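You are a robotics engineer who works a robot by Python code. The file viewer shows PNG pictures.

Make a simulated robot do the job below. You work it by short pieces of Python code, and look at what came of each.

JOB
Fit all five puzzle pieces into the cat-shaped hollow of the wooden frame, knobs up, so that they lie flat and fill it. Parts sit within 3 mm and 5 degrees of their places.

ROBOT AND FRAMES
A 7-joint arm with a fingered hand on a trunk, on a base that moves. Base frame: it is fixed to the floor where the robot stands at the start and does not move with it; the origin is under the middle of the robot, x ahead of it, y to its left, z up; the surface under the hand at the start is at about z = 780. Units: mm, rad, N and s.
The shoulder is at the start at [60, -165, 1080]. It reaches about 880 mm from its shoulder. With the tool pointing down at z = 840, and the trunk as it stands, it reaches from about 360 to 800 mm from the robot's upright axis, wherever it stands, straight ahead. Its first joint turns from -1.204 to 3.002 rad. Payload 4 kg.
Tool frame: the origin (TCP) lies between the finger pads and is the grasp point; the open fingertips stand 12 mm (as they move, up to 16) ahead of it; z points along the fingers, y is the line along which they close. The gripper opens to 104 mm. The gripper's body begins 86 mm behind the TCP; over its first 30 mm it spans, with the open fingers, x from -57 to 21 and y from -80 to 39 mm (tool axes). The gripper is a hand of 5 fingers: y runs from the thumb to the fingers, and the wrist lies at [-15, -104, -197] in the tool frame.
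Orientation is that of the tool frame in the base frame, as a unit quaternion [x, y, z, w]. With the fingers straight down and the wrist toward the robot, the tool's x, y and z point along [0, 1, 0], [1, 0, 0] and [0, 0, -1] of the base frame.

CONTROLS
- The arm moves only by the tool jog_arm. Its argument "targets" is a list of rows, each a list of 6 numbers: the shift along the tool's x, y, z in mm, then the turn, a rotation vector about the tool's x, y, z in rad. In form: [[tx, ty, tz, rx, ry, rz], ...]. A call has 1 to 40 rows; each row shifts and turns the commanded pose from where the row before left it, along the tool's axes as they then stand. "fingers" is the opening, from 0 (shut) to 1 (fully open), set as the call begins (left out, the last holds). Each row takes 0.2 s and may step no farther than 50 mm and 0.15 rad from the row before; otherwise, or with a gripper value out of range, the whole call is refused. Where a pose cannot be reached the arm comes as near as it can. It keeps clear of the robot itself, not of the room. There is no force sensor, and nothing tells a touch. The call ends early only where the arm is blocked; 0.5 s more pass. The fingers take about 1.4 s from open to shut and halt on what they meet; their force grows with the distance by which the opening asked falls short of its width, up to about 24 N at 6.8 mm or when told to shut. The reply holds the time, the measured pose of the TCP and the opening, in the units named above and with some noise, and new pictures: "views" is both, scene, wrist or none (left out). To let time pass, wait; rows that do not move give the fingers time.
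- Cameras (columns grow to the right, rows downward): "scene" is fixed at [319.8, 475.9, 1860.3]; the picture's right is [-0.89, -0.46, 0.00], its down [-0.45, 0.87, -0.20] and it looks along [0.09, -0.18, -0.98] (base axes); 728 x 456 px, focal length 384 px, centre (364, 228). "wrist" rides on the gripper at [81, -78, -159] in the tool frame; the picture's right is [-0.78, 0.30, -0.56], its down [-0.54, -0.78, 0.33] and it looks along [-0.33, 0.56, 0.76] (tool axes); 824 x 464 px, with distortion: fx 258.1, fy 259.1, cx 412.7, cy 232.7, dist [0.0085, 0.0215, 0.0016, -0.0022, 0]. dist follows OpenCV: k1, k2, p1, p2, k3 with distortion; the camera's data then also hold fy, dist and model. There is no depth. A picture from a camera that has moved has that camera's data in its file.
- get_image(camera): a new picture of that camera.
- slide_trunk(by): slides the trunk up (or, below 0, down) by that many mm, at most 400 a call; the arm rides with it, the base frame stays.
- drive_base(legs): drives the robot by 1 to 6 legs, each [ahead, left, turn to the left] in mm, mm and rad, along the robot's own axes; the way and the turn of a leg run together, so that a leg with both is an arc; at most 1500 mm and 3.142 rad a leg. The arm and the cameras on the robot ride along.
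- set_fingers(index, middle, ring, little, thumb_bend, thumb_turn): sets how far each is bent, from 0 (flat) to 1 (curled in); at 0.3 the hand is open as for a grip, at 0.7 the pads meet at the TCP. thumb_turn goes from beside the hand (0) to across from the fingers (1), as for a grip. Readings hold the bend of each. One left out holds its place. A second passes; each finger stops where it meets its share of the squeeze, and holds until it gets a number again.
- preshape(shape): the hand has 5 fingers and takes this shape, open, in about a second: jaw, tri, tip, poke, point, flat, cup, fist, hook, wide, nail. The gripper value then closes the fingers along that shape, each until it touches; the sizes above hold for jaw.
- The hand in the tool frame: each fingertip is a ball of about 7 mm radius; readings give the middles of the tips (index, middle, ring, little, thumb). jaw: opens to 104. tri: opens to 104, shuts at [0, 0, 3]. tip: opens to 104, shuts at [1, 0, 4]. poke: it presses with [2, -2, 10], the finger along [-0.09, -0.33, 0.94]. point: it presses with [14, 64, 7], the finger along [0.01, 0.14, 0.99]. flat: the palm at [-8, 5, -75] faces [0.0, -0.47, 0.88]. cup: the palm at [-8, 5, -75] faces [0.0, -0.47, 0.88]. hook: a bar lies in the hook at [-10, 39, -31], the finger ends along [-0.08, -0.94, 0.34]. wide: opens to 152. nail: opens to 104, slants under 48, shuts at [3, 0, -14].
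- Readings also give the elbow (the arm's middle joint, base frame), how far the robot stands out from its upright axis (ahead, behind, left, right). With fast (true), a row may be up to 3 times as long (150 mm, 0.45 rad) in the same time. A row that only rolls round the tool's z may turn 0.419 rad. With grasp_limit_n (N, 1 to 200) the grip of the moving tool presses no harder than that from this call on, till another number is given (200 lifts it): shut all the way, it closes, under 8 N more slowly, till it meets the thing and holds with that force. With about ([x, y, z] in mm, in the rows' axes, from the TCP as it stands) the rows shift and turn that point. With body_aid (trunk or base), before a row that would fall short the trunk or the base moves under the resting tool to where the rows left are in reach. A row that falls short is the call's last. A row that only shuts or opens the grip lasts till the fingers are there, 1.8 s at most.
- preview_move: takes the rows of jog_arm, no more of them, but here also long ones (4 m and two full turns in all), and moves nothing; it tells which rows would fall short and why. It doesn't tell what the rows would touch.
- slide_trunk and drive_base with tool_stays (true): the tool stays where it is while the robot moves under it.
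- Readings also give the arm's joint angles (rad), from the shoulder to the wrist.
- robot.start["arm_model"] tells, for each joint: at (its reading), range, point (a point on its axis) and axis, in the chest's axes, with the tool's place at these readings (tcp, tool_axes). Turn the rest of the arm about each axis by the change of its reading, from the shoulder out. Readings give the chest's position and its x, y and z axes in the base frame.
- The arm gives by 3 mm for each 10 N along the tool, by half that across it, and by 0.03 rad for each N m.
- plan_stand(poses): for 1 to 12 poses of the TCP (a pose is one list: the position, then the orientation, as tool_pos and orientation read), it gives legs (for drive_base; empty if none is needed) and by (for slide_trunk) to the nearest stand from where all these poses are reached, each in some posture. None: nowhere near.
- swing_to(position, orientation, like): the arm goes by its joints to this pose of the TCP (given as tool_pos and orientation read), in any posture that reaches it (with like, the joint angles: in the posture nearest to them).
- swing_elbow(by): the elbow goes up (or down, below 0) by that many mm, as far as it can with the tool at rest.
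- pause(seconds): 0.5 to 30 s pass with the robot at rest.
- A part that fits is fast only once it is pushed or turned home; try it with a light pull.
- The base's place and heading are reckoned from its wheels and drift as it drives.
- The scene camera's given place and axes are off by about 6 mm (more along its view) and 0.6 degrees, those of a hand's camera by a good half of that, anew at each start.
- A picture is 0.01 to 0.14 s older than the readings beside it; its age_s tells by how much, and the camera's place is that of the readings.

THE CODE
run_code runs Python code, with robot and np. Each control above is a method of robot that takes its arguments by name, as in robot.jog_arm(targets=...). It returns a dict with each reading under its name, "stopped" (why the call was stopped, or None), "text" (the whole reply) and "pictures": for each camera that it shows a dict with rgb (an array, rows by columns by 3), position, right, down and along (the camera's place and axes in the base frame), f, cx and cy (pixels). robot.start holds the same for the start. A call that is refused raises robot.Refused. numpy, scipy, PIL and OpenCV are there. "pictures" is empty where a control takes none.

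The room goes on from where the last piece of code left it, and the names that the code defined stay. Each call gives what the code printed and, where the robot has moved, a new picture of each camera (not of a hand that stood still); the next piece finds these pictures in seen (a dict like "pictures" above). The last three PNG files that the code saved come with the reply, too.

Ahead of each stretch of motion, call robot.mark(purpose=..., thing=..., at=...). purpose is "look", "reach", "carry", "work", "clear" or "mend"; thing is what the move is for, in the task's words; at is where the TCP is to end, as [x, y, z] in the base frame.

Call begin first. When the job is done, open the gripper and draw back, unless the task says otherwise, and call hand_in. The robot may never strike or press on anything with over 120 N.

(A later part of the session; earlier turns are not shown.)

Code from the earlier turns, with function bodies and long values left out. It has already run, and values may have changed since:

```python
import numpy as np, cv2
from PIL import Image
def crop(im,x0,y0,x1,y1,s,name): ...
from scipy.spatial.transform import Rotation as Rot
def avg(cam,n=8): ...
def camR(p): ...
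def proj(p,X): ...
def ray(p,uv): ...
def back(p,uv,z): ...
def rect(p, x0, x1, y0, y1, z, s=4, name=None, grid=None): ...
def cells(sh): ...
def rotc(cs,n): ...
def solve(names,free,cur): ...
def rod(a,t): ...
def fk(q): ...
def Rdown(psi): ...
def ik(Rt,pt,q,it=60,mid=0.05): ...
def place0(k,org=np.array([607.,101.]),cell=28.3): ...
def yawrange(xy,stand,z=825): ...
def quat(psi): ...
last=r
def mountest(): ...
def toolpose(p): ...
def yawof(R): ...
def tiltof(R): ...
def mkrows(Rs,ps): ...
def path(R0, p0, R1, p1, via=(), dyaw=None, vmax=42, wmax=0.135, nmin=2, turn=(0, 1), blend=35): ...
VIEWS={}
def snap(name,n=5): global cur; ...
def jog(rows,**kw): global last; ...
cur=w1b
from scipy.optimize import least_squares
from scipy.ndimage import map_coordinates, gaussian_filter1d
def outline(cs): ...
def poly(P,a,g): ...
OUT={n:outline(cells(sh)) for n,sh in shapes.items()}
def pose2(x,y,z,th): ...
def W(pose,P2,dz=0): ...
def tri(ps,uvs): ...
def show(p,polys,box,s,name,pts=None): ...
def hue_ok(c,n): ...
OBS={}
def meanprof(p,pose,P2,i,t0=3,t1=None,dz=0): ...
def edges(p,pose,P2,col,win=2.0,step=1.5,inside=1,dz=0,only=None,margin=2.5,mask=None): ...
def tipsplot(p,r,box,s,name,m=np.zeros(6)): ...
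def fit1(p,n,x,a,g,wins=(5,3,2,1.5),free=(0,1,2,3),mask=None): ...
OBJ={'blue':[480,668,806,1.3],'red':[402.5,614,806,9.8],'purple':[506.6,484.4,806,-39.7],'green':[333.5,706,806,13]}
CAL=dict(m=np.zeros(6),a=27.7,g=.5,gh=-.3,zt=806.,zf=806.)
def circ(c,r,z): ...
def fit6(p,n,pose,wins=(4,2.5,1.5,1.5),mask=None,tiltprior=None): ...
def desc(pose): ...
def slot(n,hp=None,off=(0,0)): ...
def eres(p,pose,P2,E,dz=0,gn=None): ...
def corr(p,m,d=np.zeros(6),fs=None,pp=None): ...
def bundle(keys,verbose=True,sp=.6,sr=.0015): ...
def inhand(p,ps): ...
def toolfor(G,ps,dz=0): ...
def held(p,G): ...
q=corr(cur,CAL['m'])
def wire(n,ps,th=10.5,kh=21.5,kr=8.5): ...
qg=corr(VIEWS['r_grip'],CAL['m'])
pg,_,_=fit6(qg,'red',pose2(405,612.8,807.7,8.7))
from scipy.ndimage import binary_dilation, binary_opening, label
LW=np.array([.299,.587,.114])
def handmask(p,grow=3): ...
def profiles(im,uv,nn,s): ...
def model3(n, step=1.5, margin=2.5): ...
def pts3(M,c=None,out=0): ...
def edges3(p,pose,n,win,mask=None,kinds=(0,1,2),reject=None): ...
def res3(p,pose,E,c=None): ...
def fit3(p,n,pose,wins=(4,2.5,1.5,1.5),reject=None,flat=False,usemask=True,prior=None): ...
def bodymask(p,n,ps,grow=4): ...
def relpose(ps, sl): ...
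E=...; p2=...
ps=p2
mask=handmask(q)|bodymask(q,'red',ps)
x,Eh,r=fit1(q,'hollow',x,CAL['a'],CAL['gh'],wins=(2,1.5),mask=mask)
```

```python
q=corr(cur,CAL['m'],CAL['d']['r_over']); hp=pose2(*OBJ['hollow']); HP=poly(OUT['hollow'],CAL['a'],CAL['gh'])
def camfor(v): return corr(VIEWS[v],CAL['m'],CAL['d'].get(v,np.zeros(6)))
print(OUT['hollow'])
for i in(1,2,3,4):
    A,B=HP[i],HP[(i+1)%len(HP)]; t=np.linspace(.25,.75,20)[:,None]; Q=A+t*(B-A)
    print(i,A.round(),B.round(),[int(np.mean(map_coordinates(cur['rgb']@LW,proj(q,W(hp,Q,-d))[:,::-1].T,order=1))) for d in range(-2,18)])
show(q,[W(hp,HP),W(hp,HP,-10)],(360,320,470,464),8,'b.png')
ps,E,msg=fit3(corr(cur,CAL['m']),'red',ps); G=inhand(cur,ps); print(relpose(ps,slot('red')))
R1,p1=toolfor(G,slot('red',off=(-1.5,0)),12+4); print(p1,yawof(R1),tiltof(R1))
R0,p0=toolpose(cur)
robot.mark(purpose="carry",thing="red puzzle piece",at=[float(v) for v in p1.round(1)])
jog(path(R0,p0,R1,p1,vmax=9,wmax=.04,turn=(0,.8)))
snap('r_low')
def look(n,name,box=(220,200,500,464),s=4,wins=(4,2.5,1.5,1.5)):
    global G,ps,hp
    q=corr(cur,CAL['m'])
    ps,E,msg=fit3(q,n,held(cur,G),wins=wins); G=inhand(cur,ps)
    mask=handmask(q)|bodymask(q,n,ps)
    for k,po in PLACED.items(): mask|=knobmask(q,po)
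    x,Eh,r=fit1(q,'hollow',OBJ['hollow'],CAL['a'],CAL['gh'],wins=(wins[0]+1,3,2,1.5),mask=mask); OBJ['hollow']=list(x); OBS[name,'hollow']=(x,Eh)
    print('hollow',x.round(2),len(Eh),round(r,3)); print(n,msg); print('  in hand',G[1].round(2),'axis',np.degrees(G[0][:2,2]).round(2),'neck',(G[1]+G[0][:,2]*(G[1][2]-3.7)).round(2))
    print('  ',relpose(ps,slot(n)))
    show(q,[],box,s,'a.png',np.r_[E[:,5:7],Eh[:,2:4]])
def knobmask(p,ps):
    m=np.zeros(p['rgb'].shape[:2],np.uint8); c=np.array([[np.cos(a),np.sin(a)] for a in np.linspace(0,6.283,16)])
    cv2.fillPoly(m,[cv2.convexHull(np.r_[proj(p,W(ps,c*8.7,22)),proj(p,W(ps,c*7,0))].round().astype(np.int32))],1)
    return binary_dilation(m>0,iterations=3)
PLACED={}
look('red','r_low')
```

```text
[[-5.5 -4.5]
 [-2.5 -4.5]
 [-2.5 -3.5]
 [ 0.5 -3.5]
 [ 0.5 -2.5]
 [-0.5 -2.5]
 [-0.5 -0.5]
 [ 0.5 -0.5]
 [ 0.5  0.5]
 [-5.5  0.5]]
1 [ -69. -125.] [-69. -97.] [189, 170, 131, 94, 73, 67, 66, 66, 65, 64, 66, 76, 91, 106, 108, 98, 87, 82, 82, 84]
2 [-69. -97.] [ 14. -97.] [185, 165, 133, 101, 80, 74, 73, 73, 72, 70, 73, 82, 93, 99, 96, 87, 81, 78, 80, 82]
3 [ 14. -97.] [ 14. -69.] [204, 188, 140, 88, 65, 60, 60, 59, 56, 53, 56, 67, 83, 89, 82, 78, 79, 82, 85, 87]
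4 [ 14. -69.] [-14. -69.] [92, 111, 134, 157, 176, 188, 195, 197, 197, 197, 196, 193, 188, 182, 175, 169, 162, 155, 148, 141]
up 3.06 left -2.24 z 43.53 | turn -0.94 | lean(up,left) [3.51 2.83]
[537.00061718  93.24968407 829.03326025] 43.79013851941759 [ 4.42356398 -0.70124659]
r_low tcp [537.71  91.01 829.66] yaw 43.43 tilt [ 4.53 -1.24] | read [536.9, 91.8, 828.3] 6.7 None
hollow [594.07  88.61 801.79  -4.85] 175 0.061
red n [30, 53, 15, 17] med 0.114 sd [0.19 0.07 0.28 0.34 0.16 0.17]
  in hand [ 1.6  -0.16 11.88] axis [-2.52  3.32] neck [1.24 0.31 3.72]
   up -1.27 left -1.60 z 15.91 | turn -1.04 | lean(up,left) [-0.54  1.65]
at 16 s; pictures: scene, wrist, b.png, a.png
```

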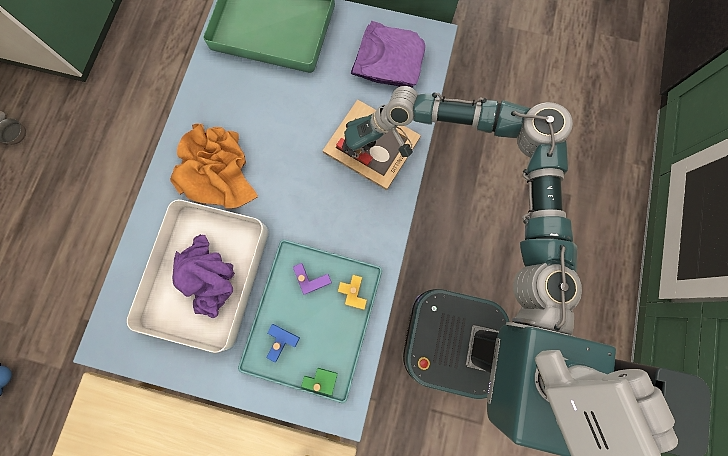

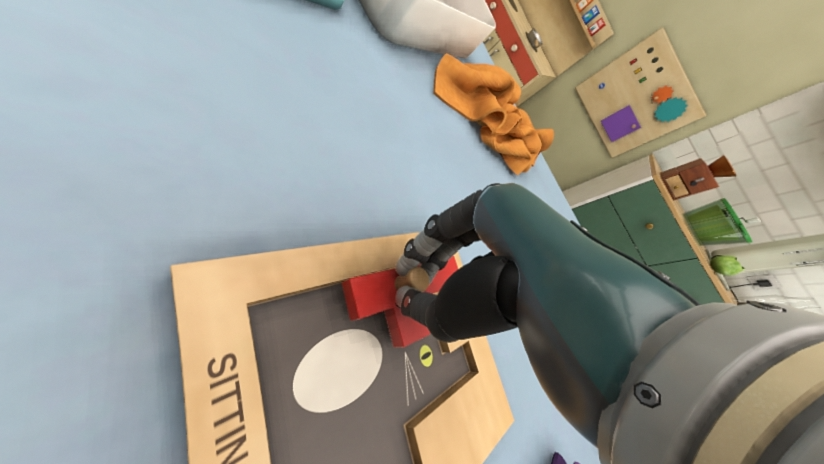

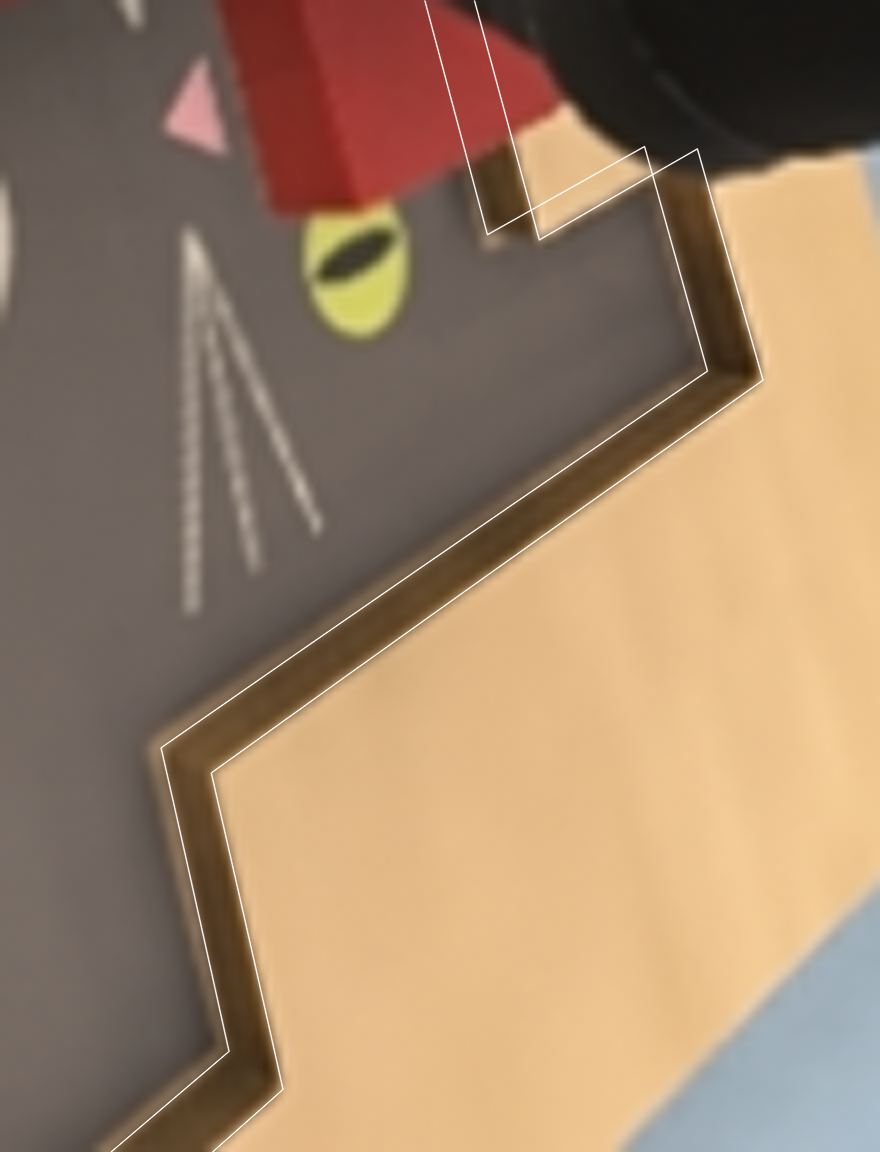

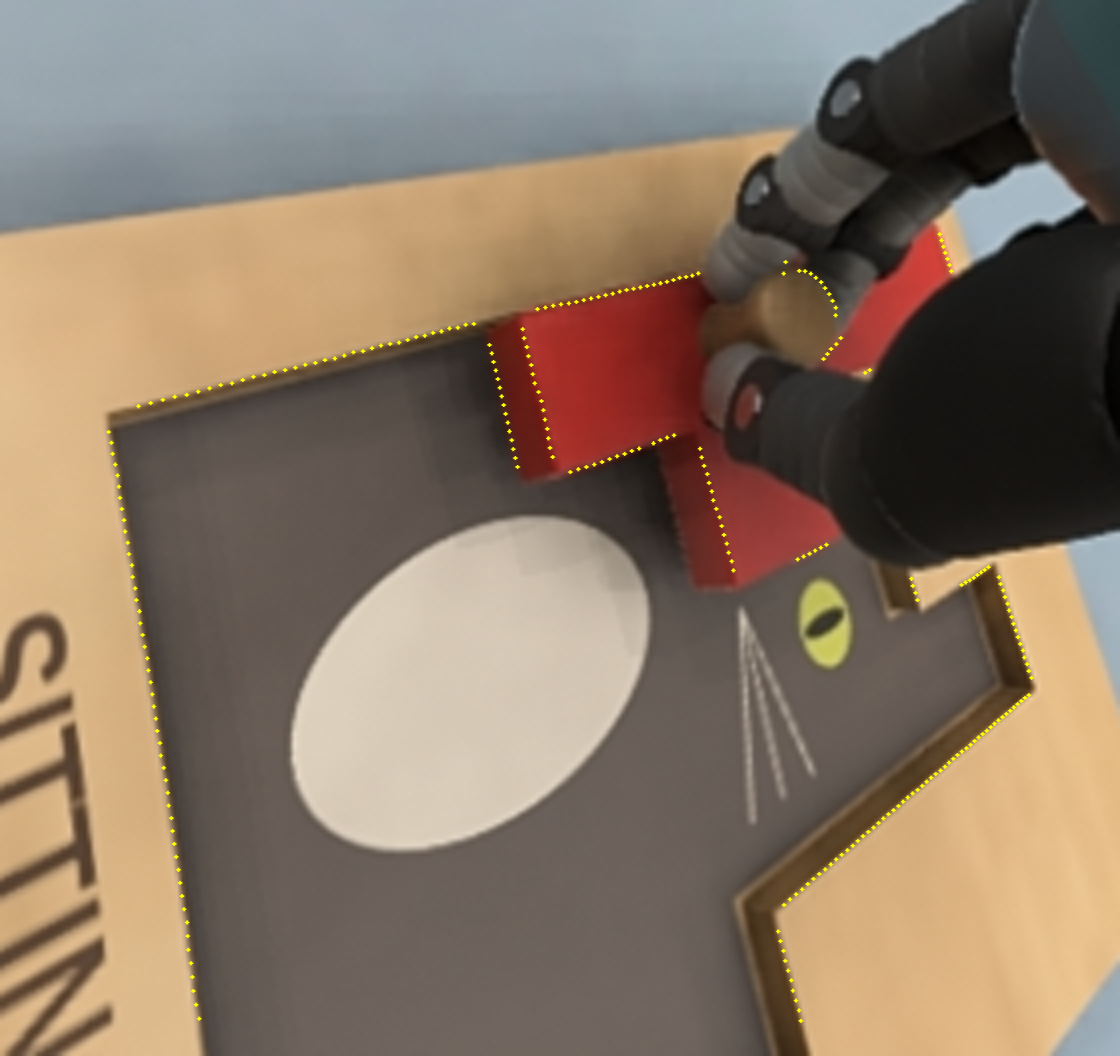

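```python
def goto(n,off,dz,turn=0.,vmax=4,wmax=.02,nmin=2,gain=1.,level=1.,**kw):
    sl=slot(n,off=off); Rs=rod([0,0,1],np.radians(turn))@sl[0]
    R1,p1=toolfor(G,(Rs,sl[1]),dz); R0,p0=toolpose(cur)
    robot.mark(purpose="carry",thing=n+" puzzle piece",at=[float(v) for v in p1.round(1)])
    print('shift',(p1-p0).round(2),'turn',np.degrees(Rot.from_matrix(R1@R0.T).as_rotvec()).round(2))
    jog(path(R0,p0,R1,p1,vmax=vmax,wmax=wmax,nmin=nmin),**kw)
goto('red',(-1.5,0),14)
snap('r_low2'); look('red','r_low2')
```

```text
shift [ 0.01  1.27 -1.94] turn [1.69 0.41 1.04]
r_low2 tcp [536.17  91.81 826.61] yaw 44.66 tilt [4.22 0.92] | read [537.4, 92.7, 827.0] 6.7 None
hollow [592.94  87.6  800.53  -4.86] 170 0.057
red n [30, 45, 15, 17] med 0.093 sd [0.22 0.12 0.32 0.47 0.18 0.27]
  in hand [ 1.69 -0.34 11.57] axis [-2.42  3.56] neck [1.36 0.15 3.72]
   up -2.17 left 0.49 z 14.46 | turn 0.08 | lean(up,left) [ 0.03 -0.15]
at 17 s; pictures: scene, wrist, a.png
```

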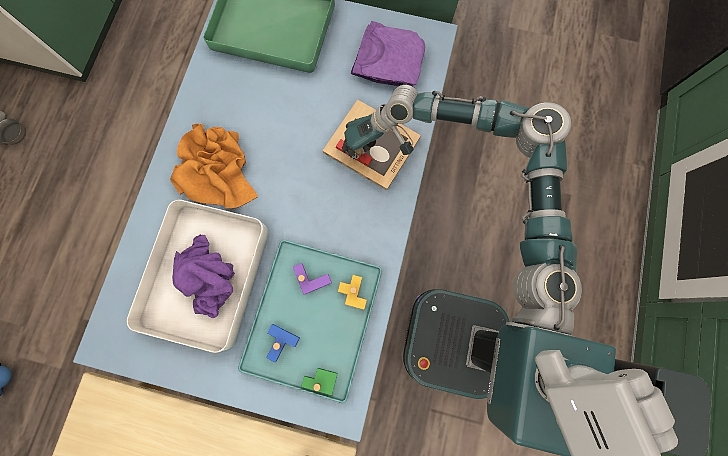

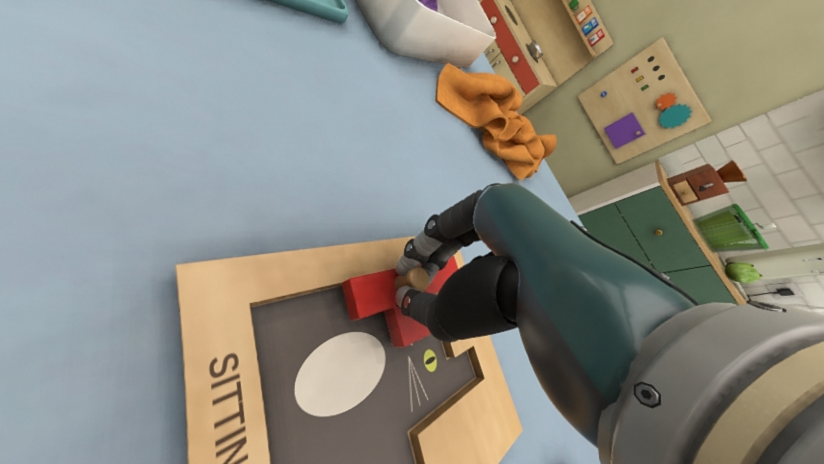

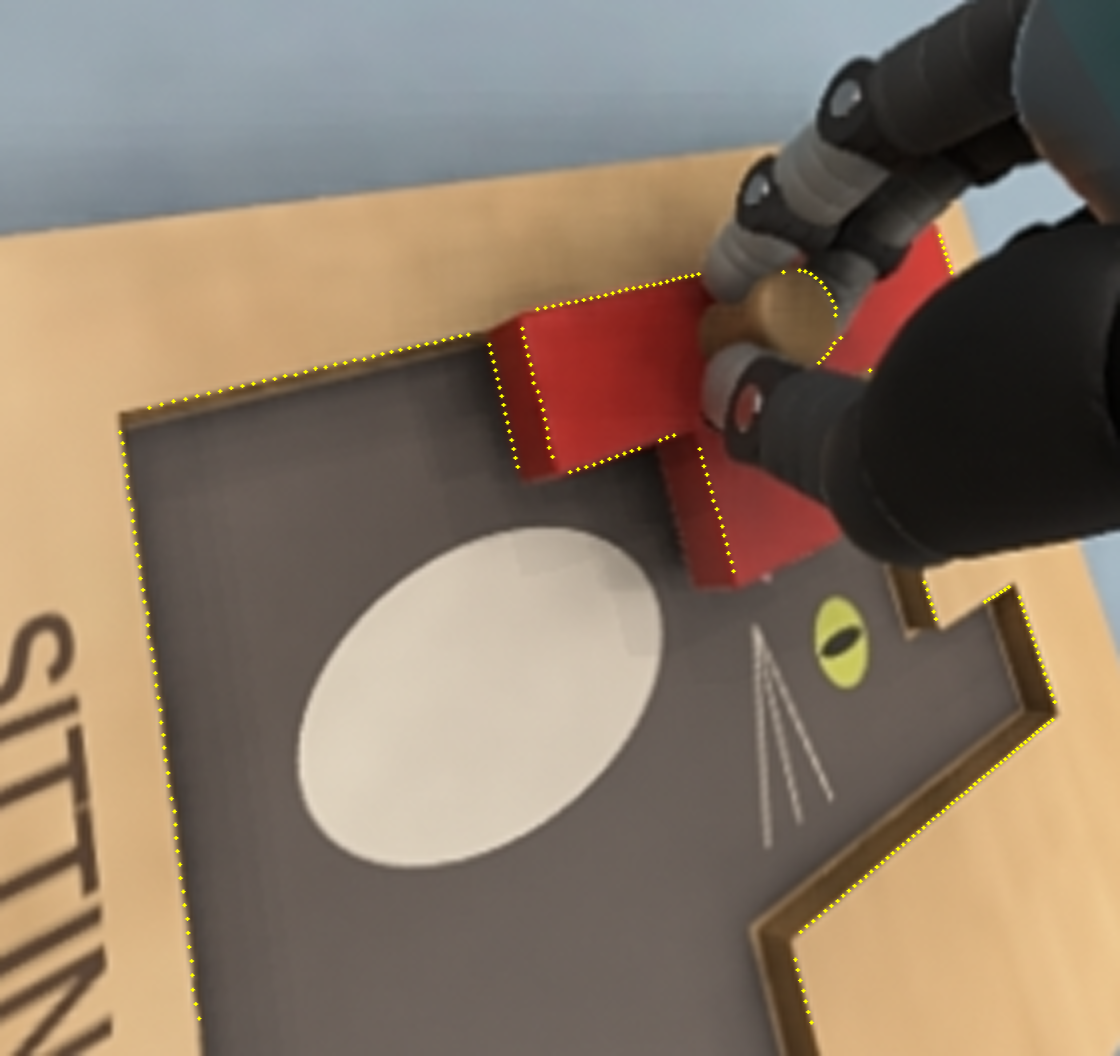

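```python
# a fixed mask of the shut hand, from the picture over the plain tray
_hm=handmask
SHUT=_hm(VIEWS['r_grip'],3)
def handmask(p,grow=3):
    m=_hm(p,grow)
    return m&binary_dilation(SHUT,iterations=4) if last['gripper_width']<15 else m
def moveby(dup,dleft,dz,turn=0.,via=(),vmax=3,purpose="carry",thing="",nmin=2,**kw):
    R0,p0=toolpose(cur); Rh=pose2(*OBJ['hollow'])[0]
    p1=p0+Rh@np.array([dup,dleft,dz]); V=[p0+Rh@np.array(v) for v in via]
    robot.mark(purpose=purpose,thing=thing,at=[float(v) for v in p1.round(1)])
    jog(path(R0,p0,rod([0,0,1],np.radians(turn))@R0,p1,via=V,vmax=vmax,wmax=.02,nmin=nmin,blend=1.5),**kw)
moveby(0.3,-0.55,-8.5,via=[(0.2,-0.55,-1.2)],thing="red puzzle piece")
snap('r_in'); look('red','r_in')
```

```text
r_in tcp [536.72  90.98 818.96] yaw 44.63 tilt [4.24 0.97] | read [536.3, 92.5, 818.0] 6.7 None
hollow [593.02  86.97 801.43  -4.82] 176 0.072
red n [30, 57, 15, 19] med 0.090 sd [0.17 0.06 0.25 0.33 0.15 0.16]
  in hand [ 1.38 -0.14 12.21] axis [-2.55  3.07] neck [1.   0.32 3.72]
   up -1.26 left 0.34 z 5.29 | turn 0.08 | lean(up,left) [-0.21 -0.65]
at 19 s; pictures: scene, wrist, a.png
```

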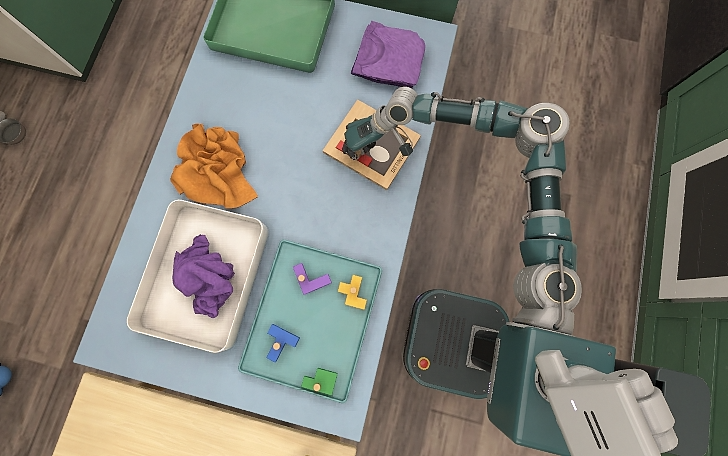

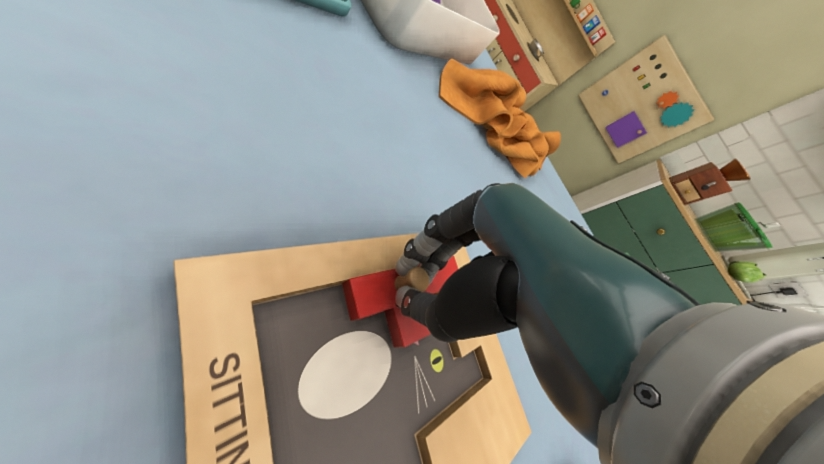

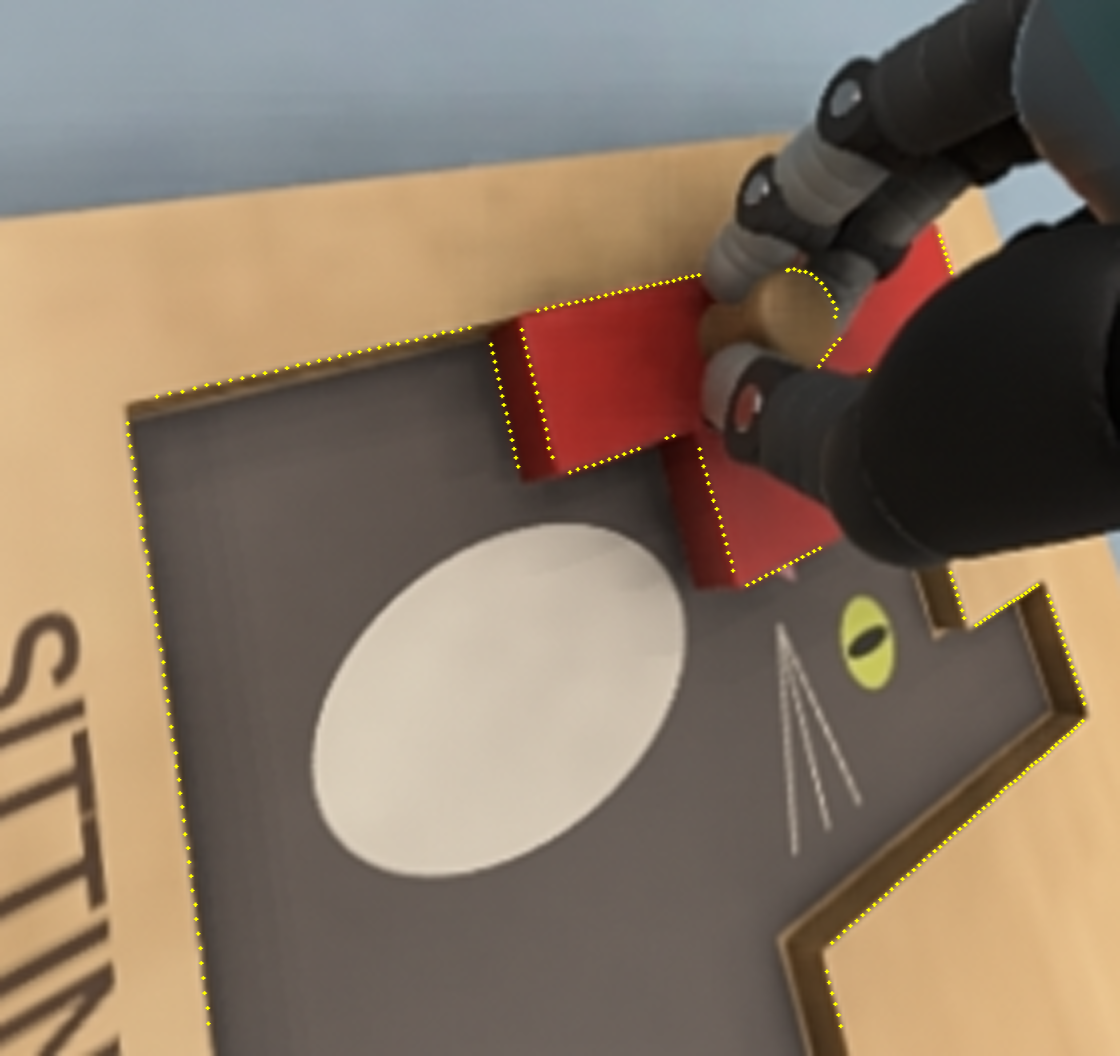

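```python
moveby(1.2,0.1,-3.6,thing="red puzzle piece",vmax=2)
snap('r_seat'); look('red','r_seat')
```

```text
r_seat tcp [538.06  91.58 815.59] yaw 44.66 tilt [4.25 0.94] | read [537.0, 93.2, 816.6] 6.8 None
hollow [593.56  87.73 799.82  -4.8 ] 175 0.079
red n [30, 57, 15, 19] med 0.071 sd [0.16 0.06 0.24 0.31 0.15 0.15]
  in hand [ 1.46 -0.4  12.02] axis [-2.26  3.83] neck [1.13 0.15 3.73]
   up -0.70 left 0.11 z 3.70 | turn 0.26 | lean(up,left) [0.05 0.14]
at 19 s; pictures: scene, wrist, a.png
```

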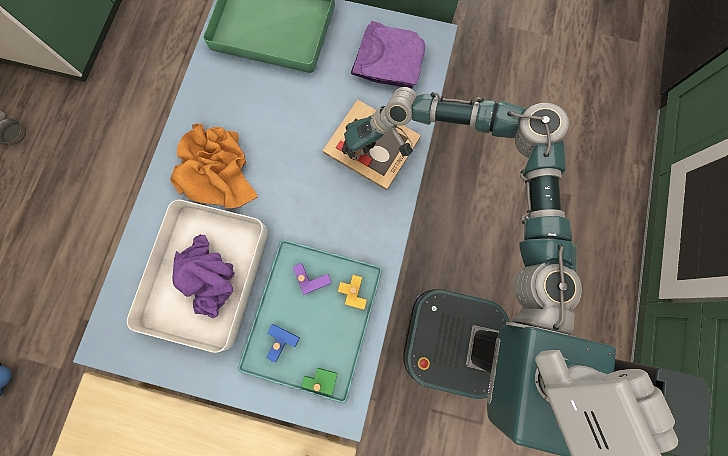

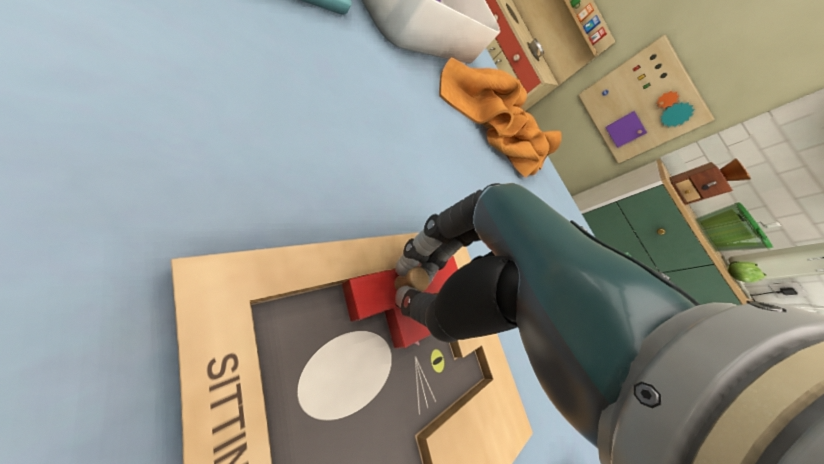

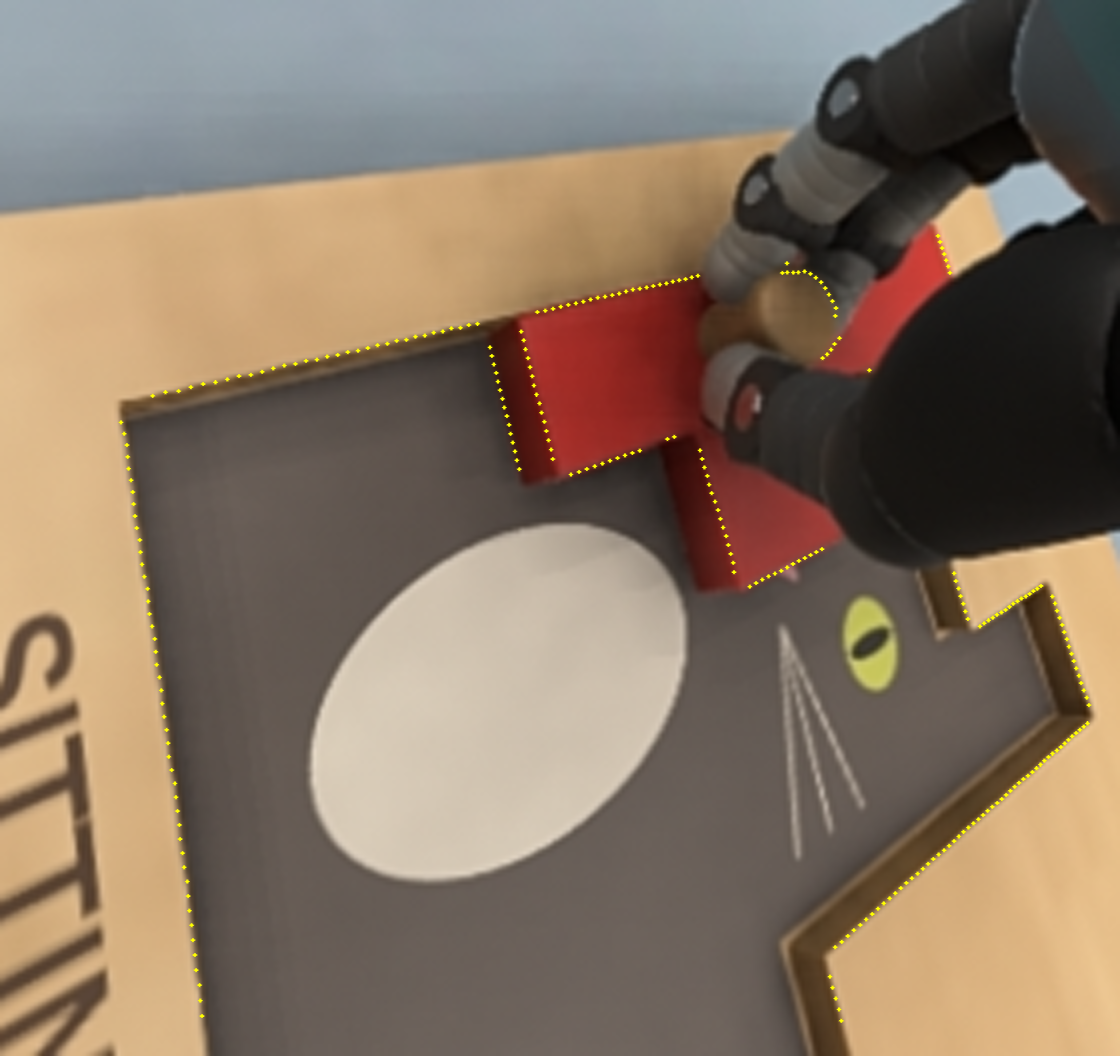

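```python
def release(n,op=0.3,ups=(1.5,1.5,1.0)):
    R0,p0=toolpose(cur); up=R0.T@np.array([0,0,1.])
    robot.mark(purpose="clear",thing=n+" puzzle piece",at=[float(v) for v in (p0+[0,0,sum(ups)]).round(1)])
    jog([[*map(float,up*u),0,0,0] for u in ups],fingers=op)
def lookfree(name,ns,box=(220,200,500,464),s=4,wins=(4,2.5,1.5,1.5),hw=(5,3,2,1.5)):
    q=corr(VIEWS[name],CAL['m']); hp0=pose2(*OBJ['hollow'])
    mask=handmask(q)
    for k in PLACED: mask|=bodymask(q,k,PLACED[k],2)
    x,Eh,r=fit1(q,'hollow',OBJ['hollow'],CAL['a'],CAL['gh'],wins=hw,mask=mask); OBJ['hollow']=list(x); OBS[name,'hollow']=(x,Eh)
    print('hollow',x.round(2),len(Eh),round(r,3)); hp1=pose2(*x); D=hp1[0]@hp0[0].T; pts=[Eh[:,2:4]]
    for k in PLACED: PLACED[k]=(D@PLACED[k][0],hp1[1]+D@(PLACED[k][1]-hp0[1]))
    for k in ns:
        p2,E,msg=fit3(q,k,PLACED[k],wins=wins); print(k,msg); print('  ',relpose(p2,slot(k))); PLACED[k]=p2; pts.append(E[:,5:7])
    show(q,[],box,s,'a.png',np.concatenate(pts))
PLACED['red']=ps
release('red'); print(last['fingertips'])
snap('r_rel'); lookfree('r_rel',['red'])
```

```text
[[8.9, 20.0, 4.4], [-9.0, 20.7, 4.3], [-25.1, -5.3, -62.7], [-37.3, -6.9, -67.7], [-0.5, -21.8, 3.5]]
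r_rel tcp [539.14  91.26 820.27] yaw 44.59 tilt [4.24 0.99] | read [536.9, 92.0, 819.2] 24.3 None
hollow [594.33  87.85 802.16  -4.85] 158 0.068
red n [20, 83, 15, 22] med 0.084 sd [0.17 0.04 0.25 0.32 0.14 0.09]
   up -0.60 left -0.68 z 3.98 | turn 0.93 | lean(up,left) [0.09 0.37]
at 20 s; pictures: scene, wrist, a.png
```

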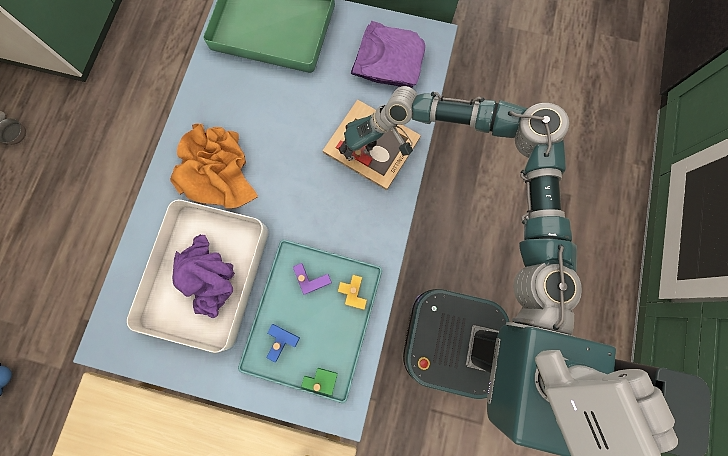

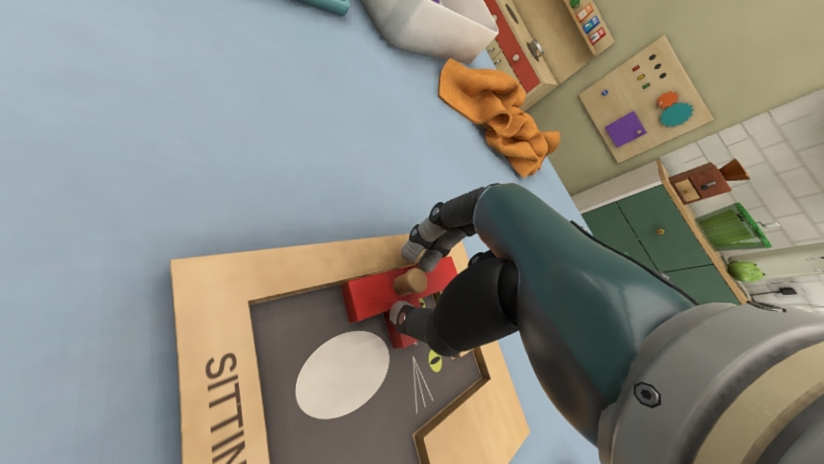

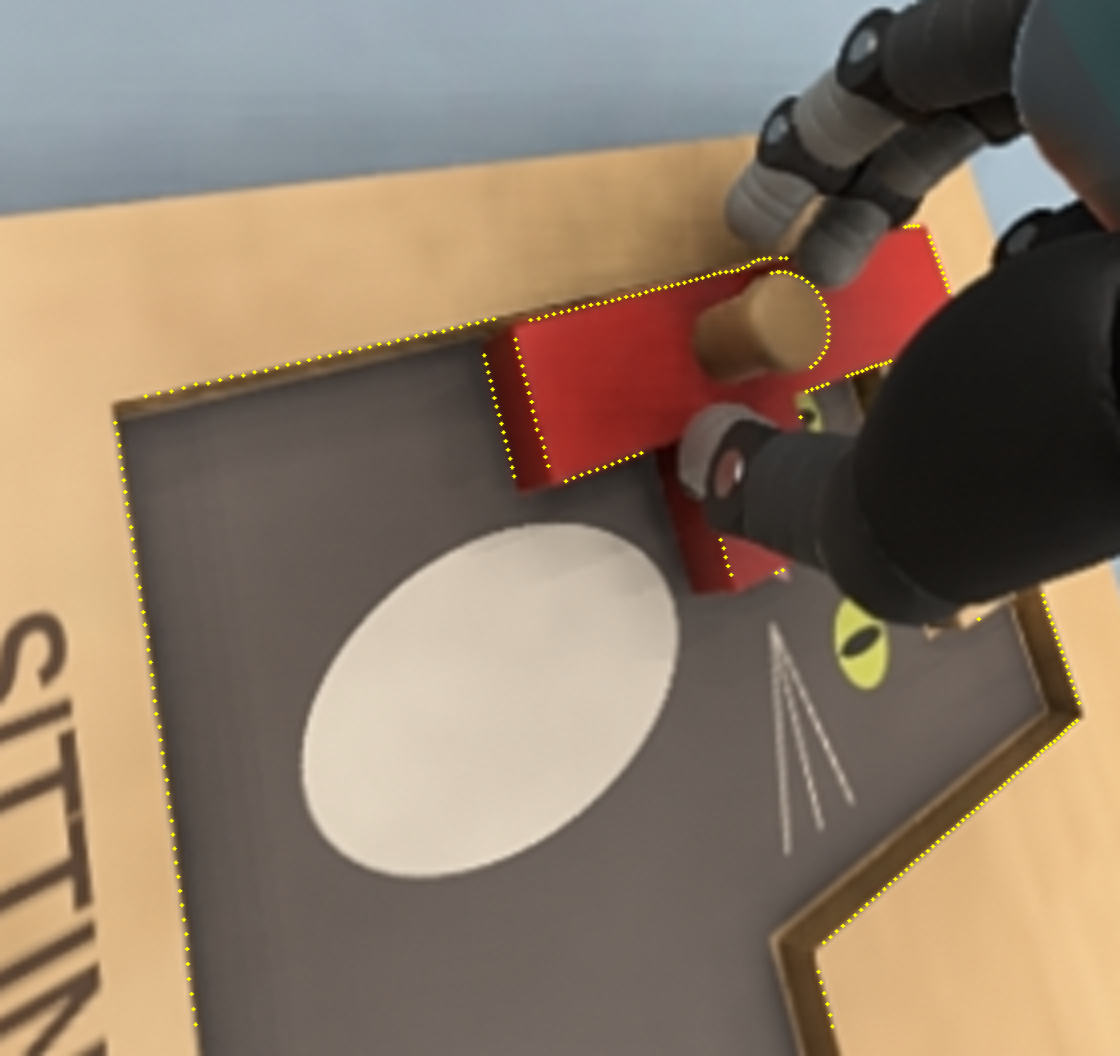

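```python
R0,p0=toolpose(cur); G=inhand(cur,PLACED['red']); print(G[1].round(2),(G[1]+G[0][:,2]*(G[1][2]-3.7)).round(2))
moveby(0,0,-3.5,purpose="mend",thing="red puzzle piece",vmax=3,fingers=0.0,grasp_limit_n=5)
print(last['gripper_width'],last['fingertips'],last['clock'])
snap('r_re'); G=inhand(cur,PLACED['red']); del PLACED['red']; look('red','r_re')
```

```text
[ 1.51 -0.96 14.05] [ 1.13 -0.22  3.73]
8.7 [[9.5, 13.3, 3.9], [-8.2, 11.2, 4.0], [-25.0, -6.6, -54.4], [-35.9, -7.6, -61.7], [0.0, -13.7, 4.1]] 21.3
r_re tcp [538.33  92.38 817.68] yaw 44.61 tilt [4.2  0.94] | read [538.4, 91.4, 817.2] 8.7 None
hollow [593.14  89.07 802.27  -4.83] 178 0.071
red n [30, 63, 15, 19] med 0.087 sd [0.16 0.06 0.24 0.29 0.15 0.15]
  in hand [ 1.62 -0.76 11.57] axis [-2.19  3.86] neck [ 1.32 -0.23  3.72]
   up -0.36 left -0.58 z 3.76 | turn 0.94 | lean(up,left) [0.07 0.22]
at 21 s; pictures: scene, wrist, a.png
```

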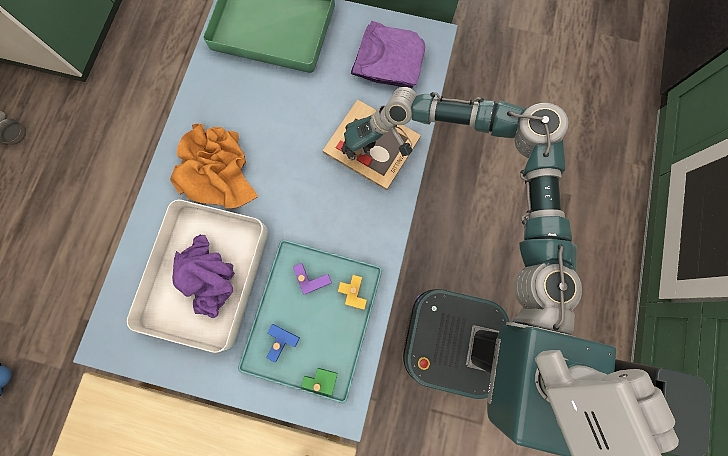

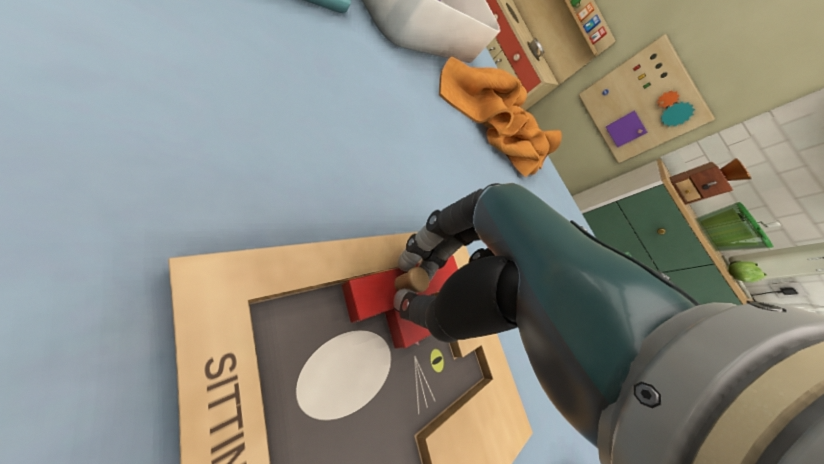

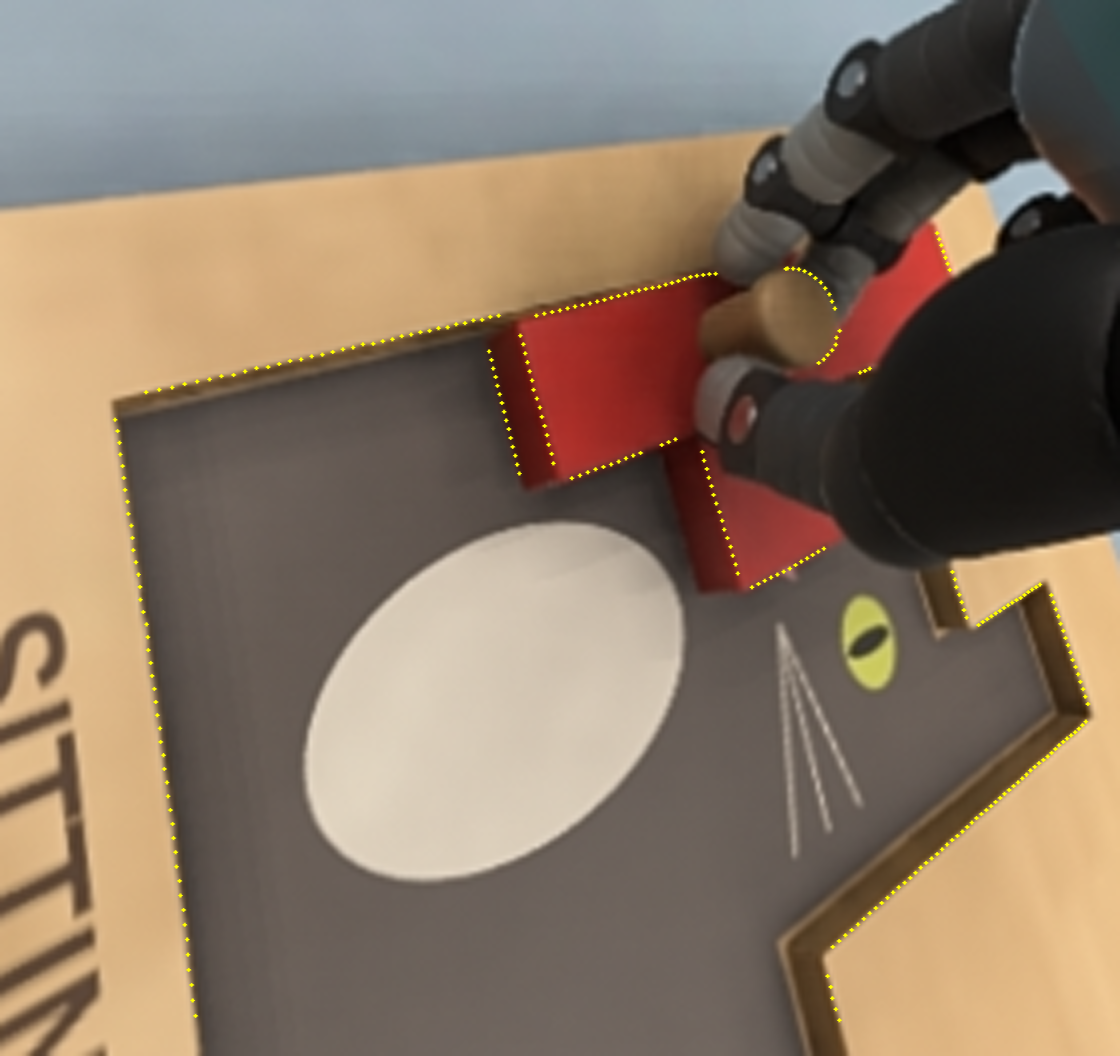

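```python
moveby(0.0,1.6,0,turn=-0.95,purpose="mend",thing="red puzzle piece",vmax=1,nmin=3)
print(last['gripper_width'],last['fingertips'],last['clock'])
snap('r_re2'); look('red','r_re2')
```

```text
5.3 [[9.0, 9.7, 4.1], [-8.1, 10.0, 4.8], [-25.0, -6.4, -61.0], [-36.5, -7.3, -65.8], [0.2, -12.4, 2.9]] 22.4
r_re2 tcp [537.74  93.46 816.79] yaw 43.74 tilt [4.04 0.94] | read [538.1, 93.2, 816.2] 5.3 None
hollow [593.03  88.48 801.48  -4.91] 174 0.076
red n [30, 57, 15, 20] med 0.079 sd [0.16 0.06 0.24 0.3  0.15 0.16]
  in hand [ 1.26 -1.06 11.66] axis [-1.98  3.81] neck [ 0.99 -0.53  3.72]
   up -0.92 left 0.53 z 3.57 | turn 0.06 | lean(up,left) [0.06 0.27]
at 22 s; pictures: scene, wrist, a.png
```

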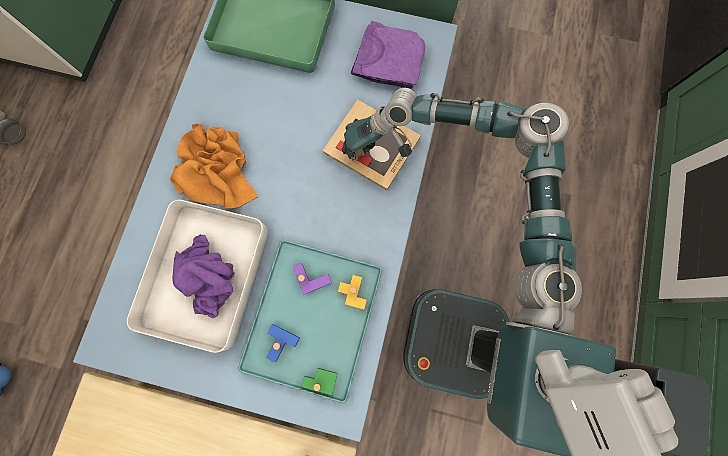

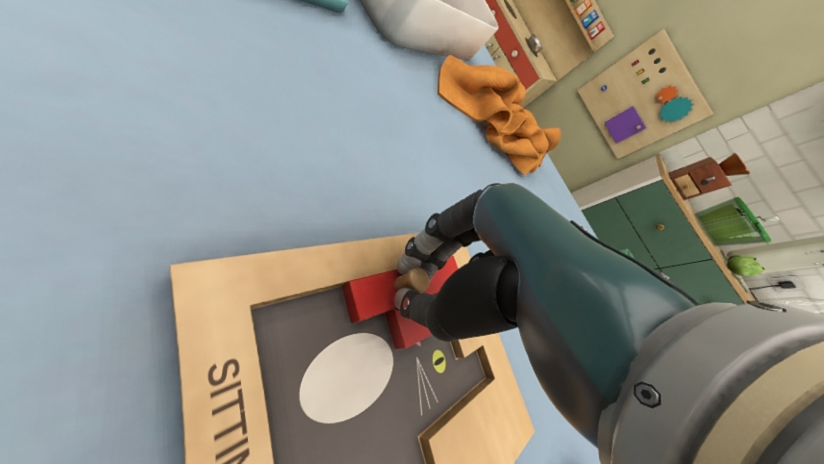

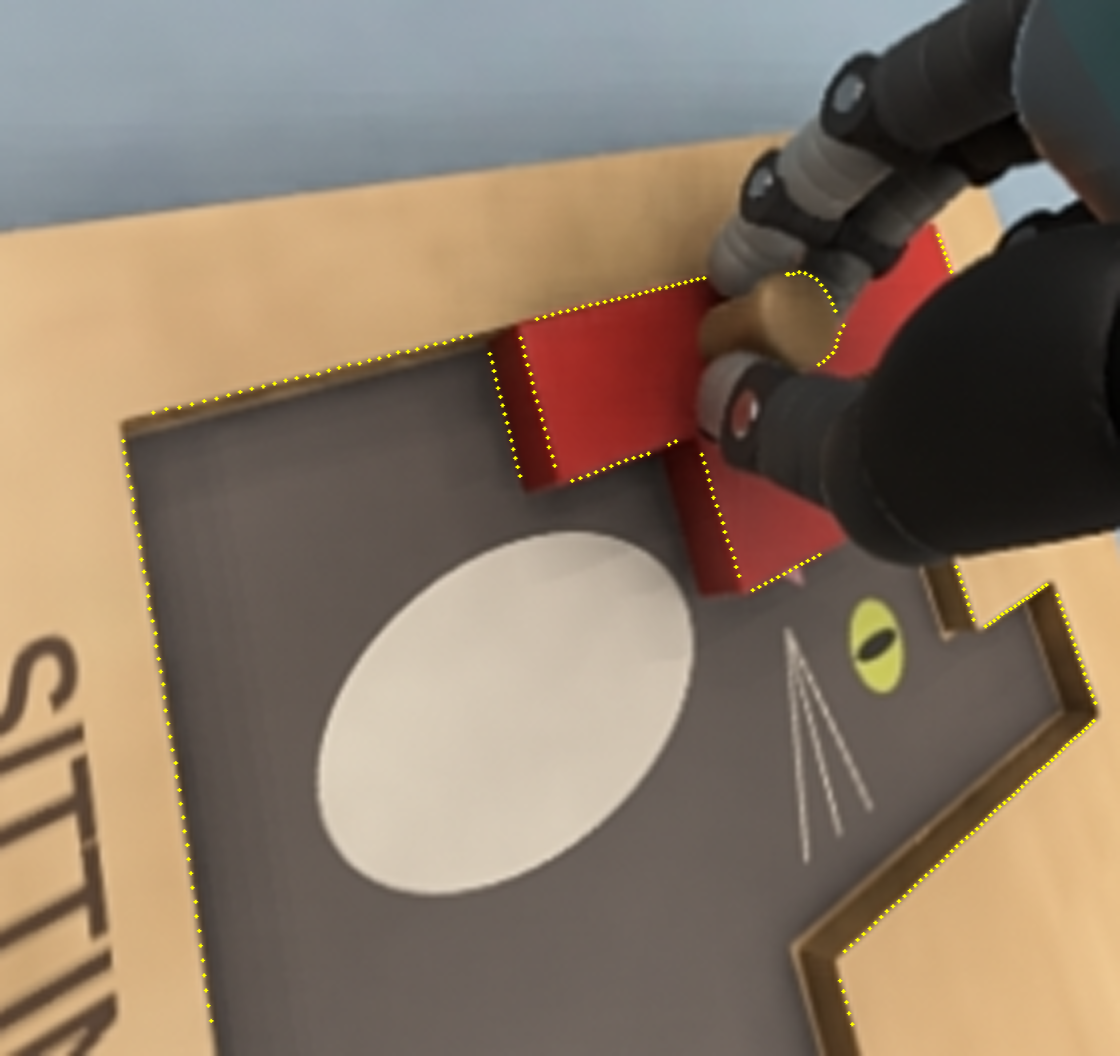

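```python
def relcam(v):
    # camera of view v in the hollow's own axes
    q=corr(VIEWS[v],CAL['m']); x,E=OBS[v,'hollow']; P2=poly(OUT['hollow'],CAL['a'],CAL['gh'])
    x=least_squares(lambda y:eres(q,pose2(*y),P2,E),np.array(x,float),loss='cauchy',f_scale=.25).x
    R,t=pose2(*x); q['position']=R.T@(q['position']-t)
    for k in('right','down','along'): q[k]=R.T@q[k]
    return q
def blob(q,z,x0,x1,y0,y1,test):
    o=rect(q,x0,x1,y0,y1,z,8).astype(float); w=test(o)
    xs=x1-(np.arange(o.shape[0])+.5)/8; ys=y1-(np.arange(o.shape[1])+.5)/8
    m=w>(np.percentile(w,2)+np.percentile(w,98))/2
    from scipy.ndimage import binary_fill_holes
    m=binary_fill_holes(m); l,n=label(m); m=l==np.argmax(np.bincount(l.ravel())[1:])+1
    return np.array([(m.sum(1)@xs)/m.sum(),(m.sum(0)@ys)/m.sum()]),m.sum()/64
for z in(-8,-10):
    print(z)
    for v in('start','r_over','r_low','r_seat','r_re2'):
        qq=relcam(v); print(v,qq['position'].round(1),blob(qq,z,-53,-33,-76,-52,lambda o:o[...,1]-o[...,2]))
o=[rect(relcam(v),-160,30,-130,30,-9,4) for v in('start','r_re2')]
Image.fromarray(np.hstack(o)).save('b.png')
crop(cur['rgb'],325,255,385,330,14,'c.png')
```

```text
-8
start [ -14.2 -110.8  316.9] (array([-35.81007282, -64.19454475]), np.float64(65.984375))
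r_over [-166.9    6.   208.4] (array([-36.1330471, -67.6032754]), np.float64(37.984375))
r_low [-181.3   -1.2  173.2] (array([-36.18826593, -67.61795343]), np.float64(38.25))
r_seat [-179.4   -7.7  162. ] (array([-36.2676 , -67.62765]), np.float64(39.0625))
r_re2 [-178.7   -5.   162. ] (array([-36.24431818, -67.61169192]), np.float64(38.671875))
-10
start [ -14.2 -110.8  316.9] (array([-35.88559274, -63.90046825]), np.float64(68.40625))
r_over [-166.9    6.   208.4] (array([-35.60236146, -68.08170655]), np.float64(31.015625))
r_low [-181.3   -1.2  173.2] (array([-35.51466937, -68.06073576]), np.float64(29.890625))
r_seat [-179.4   -7.7  162. ] (array([-35.52016985, -68.05168524]), np.float64(29.4375))
r_re2 [-178.7   -5.   162. ] (array([-35.51860434, -68.05409163]), np.float64(29.5))
at 22 s; pictures: b.png, c.png
```

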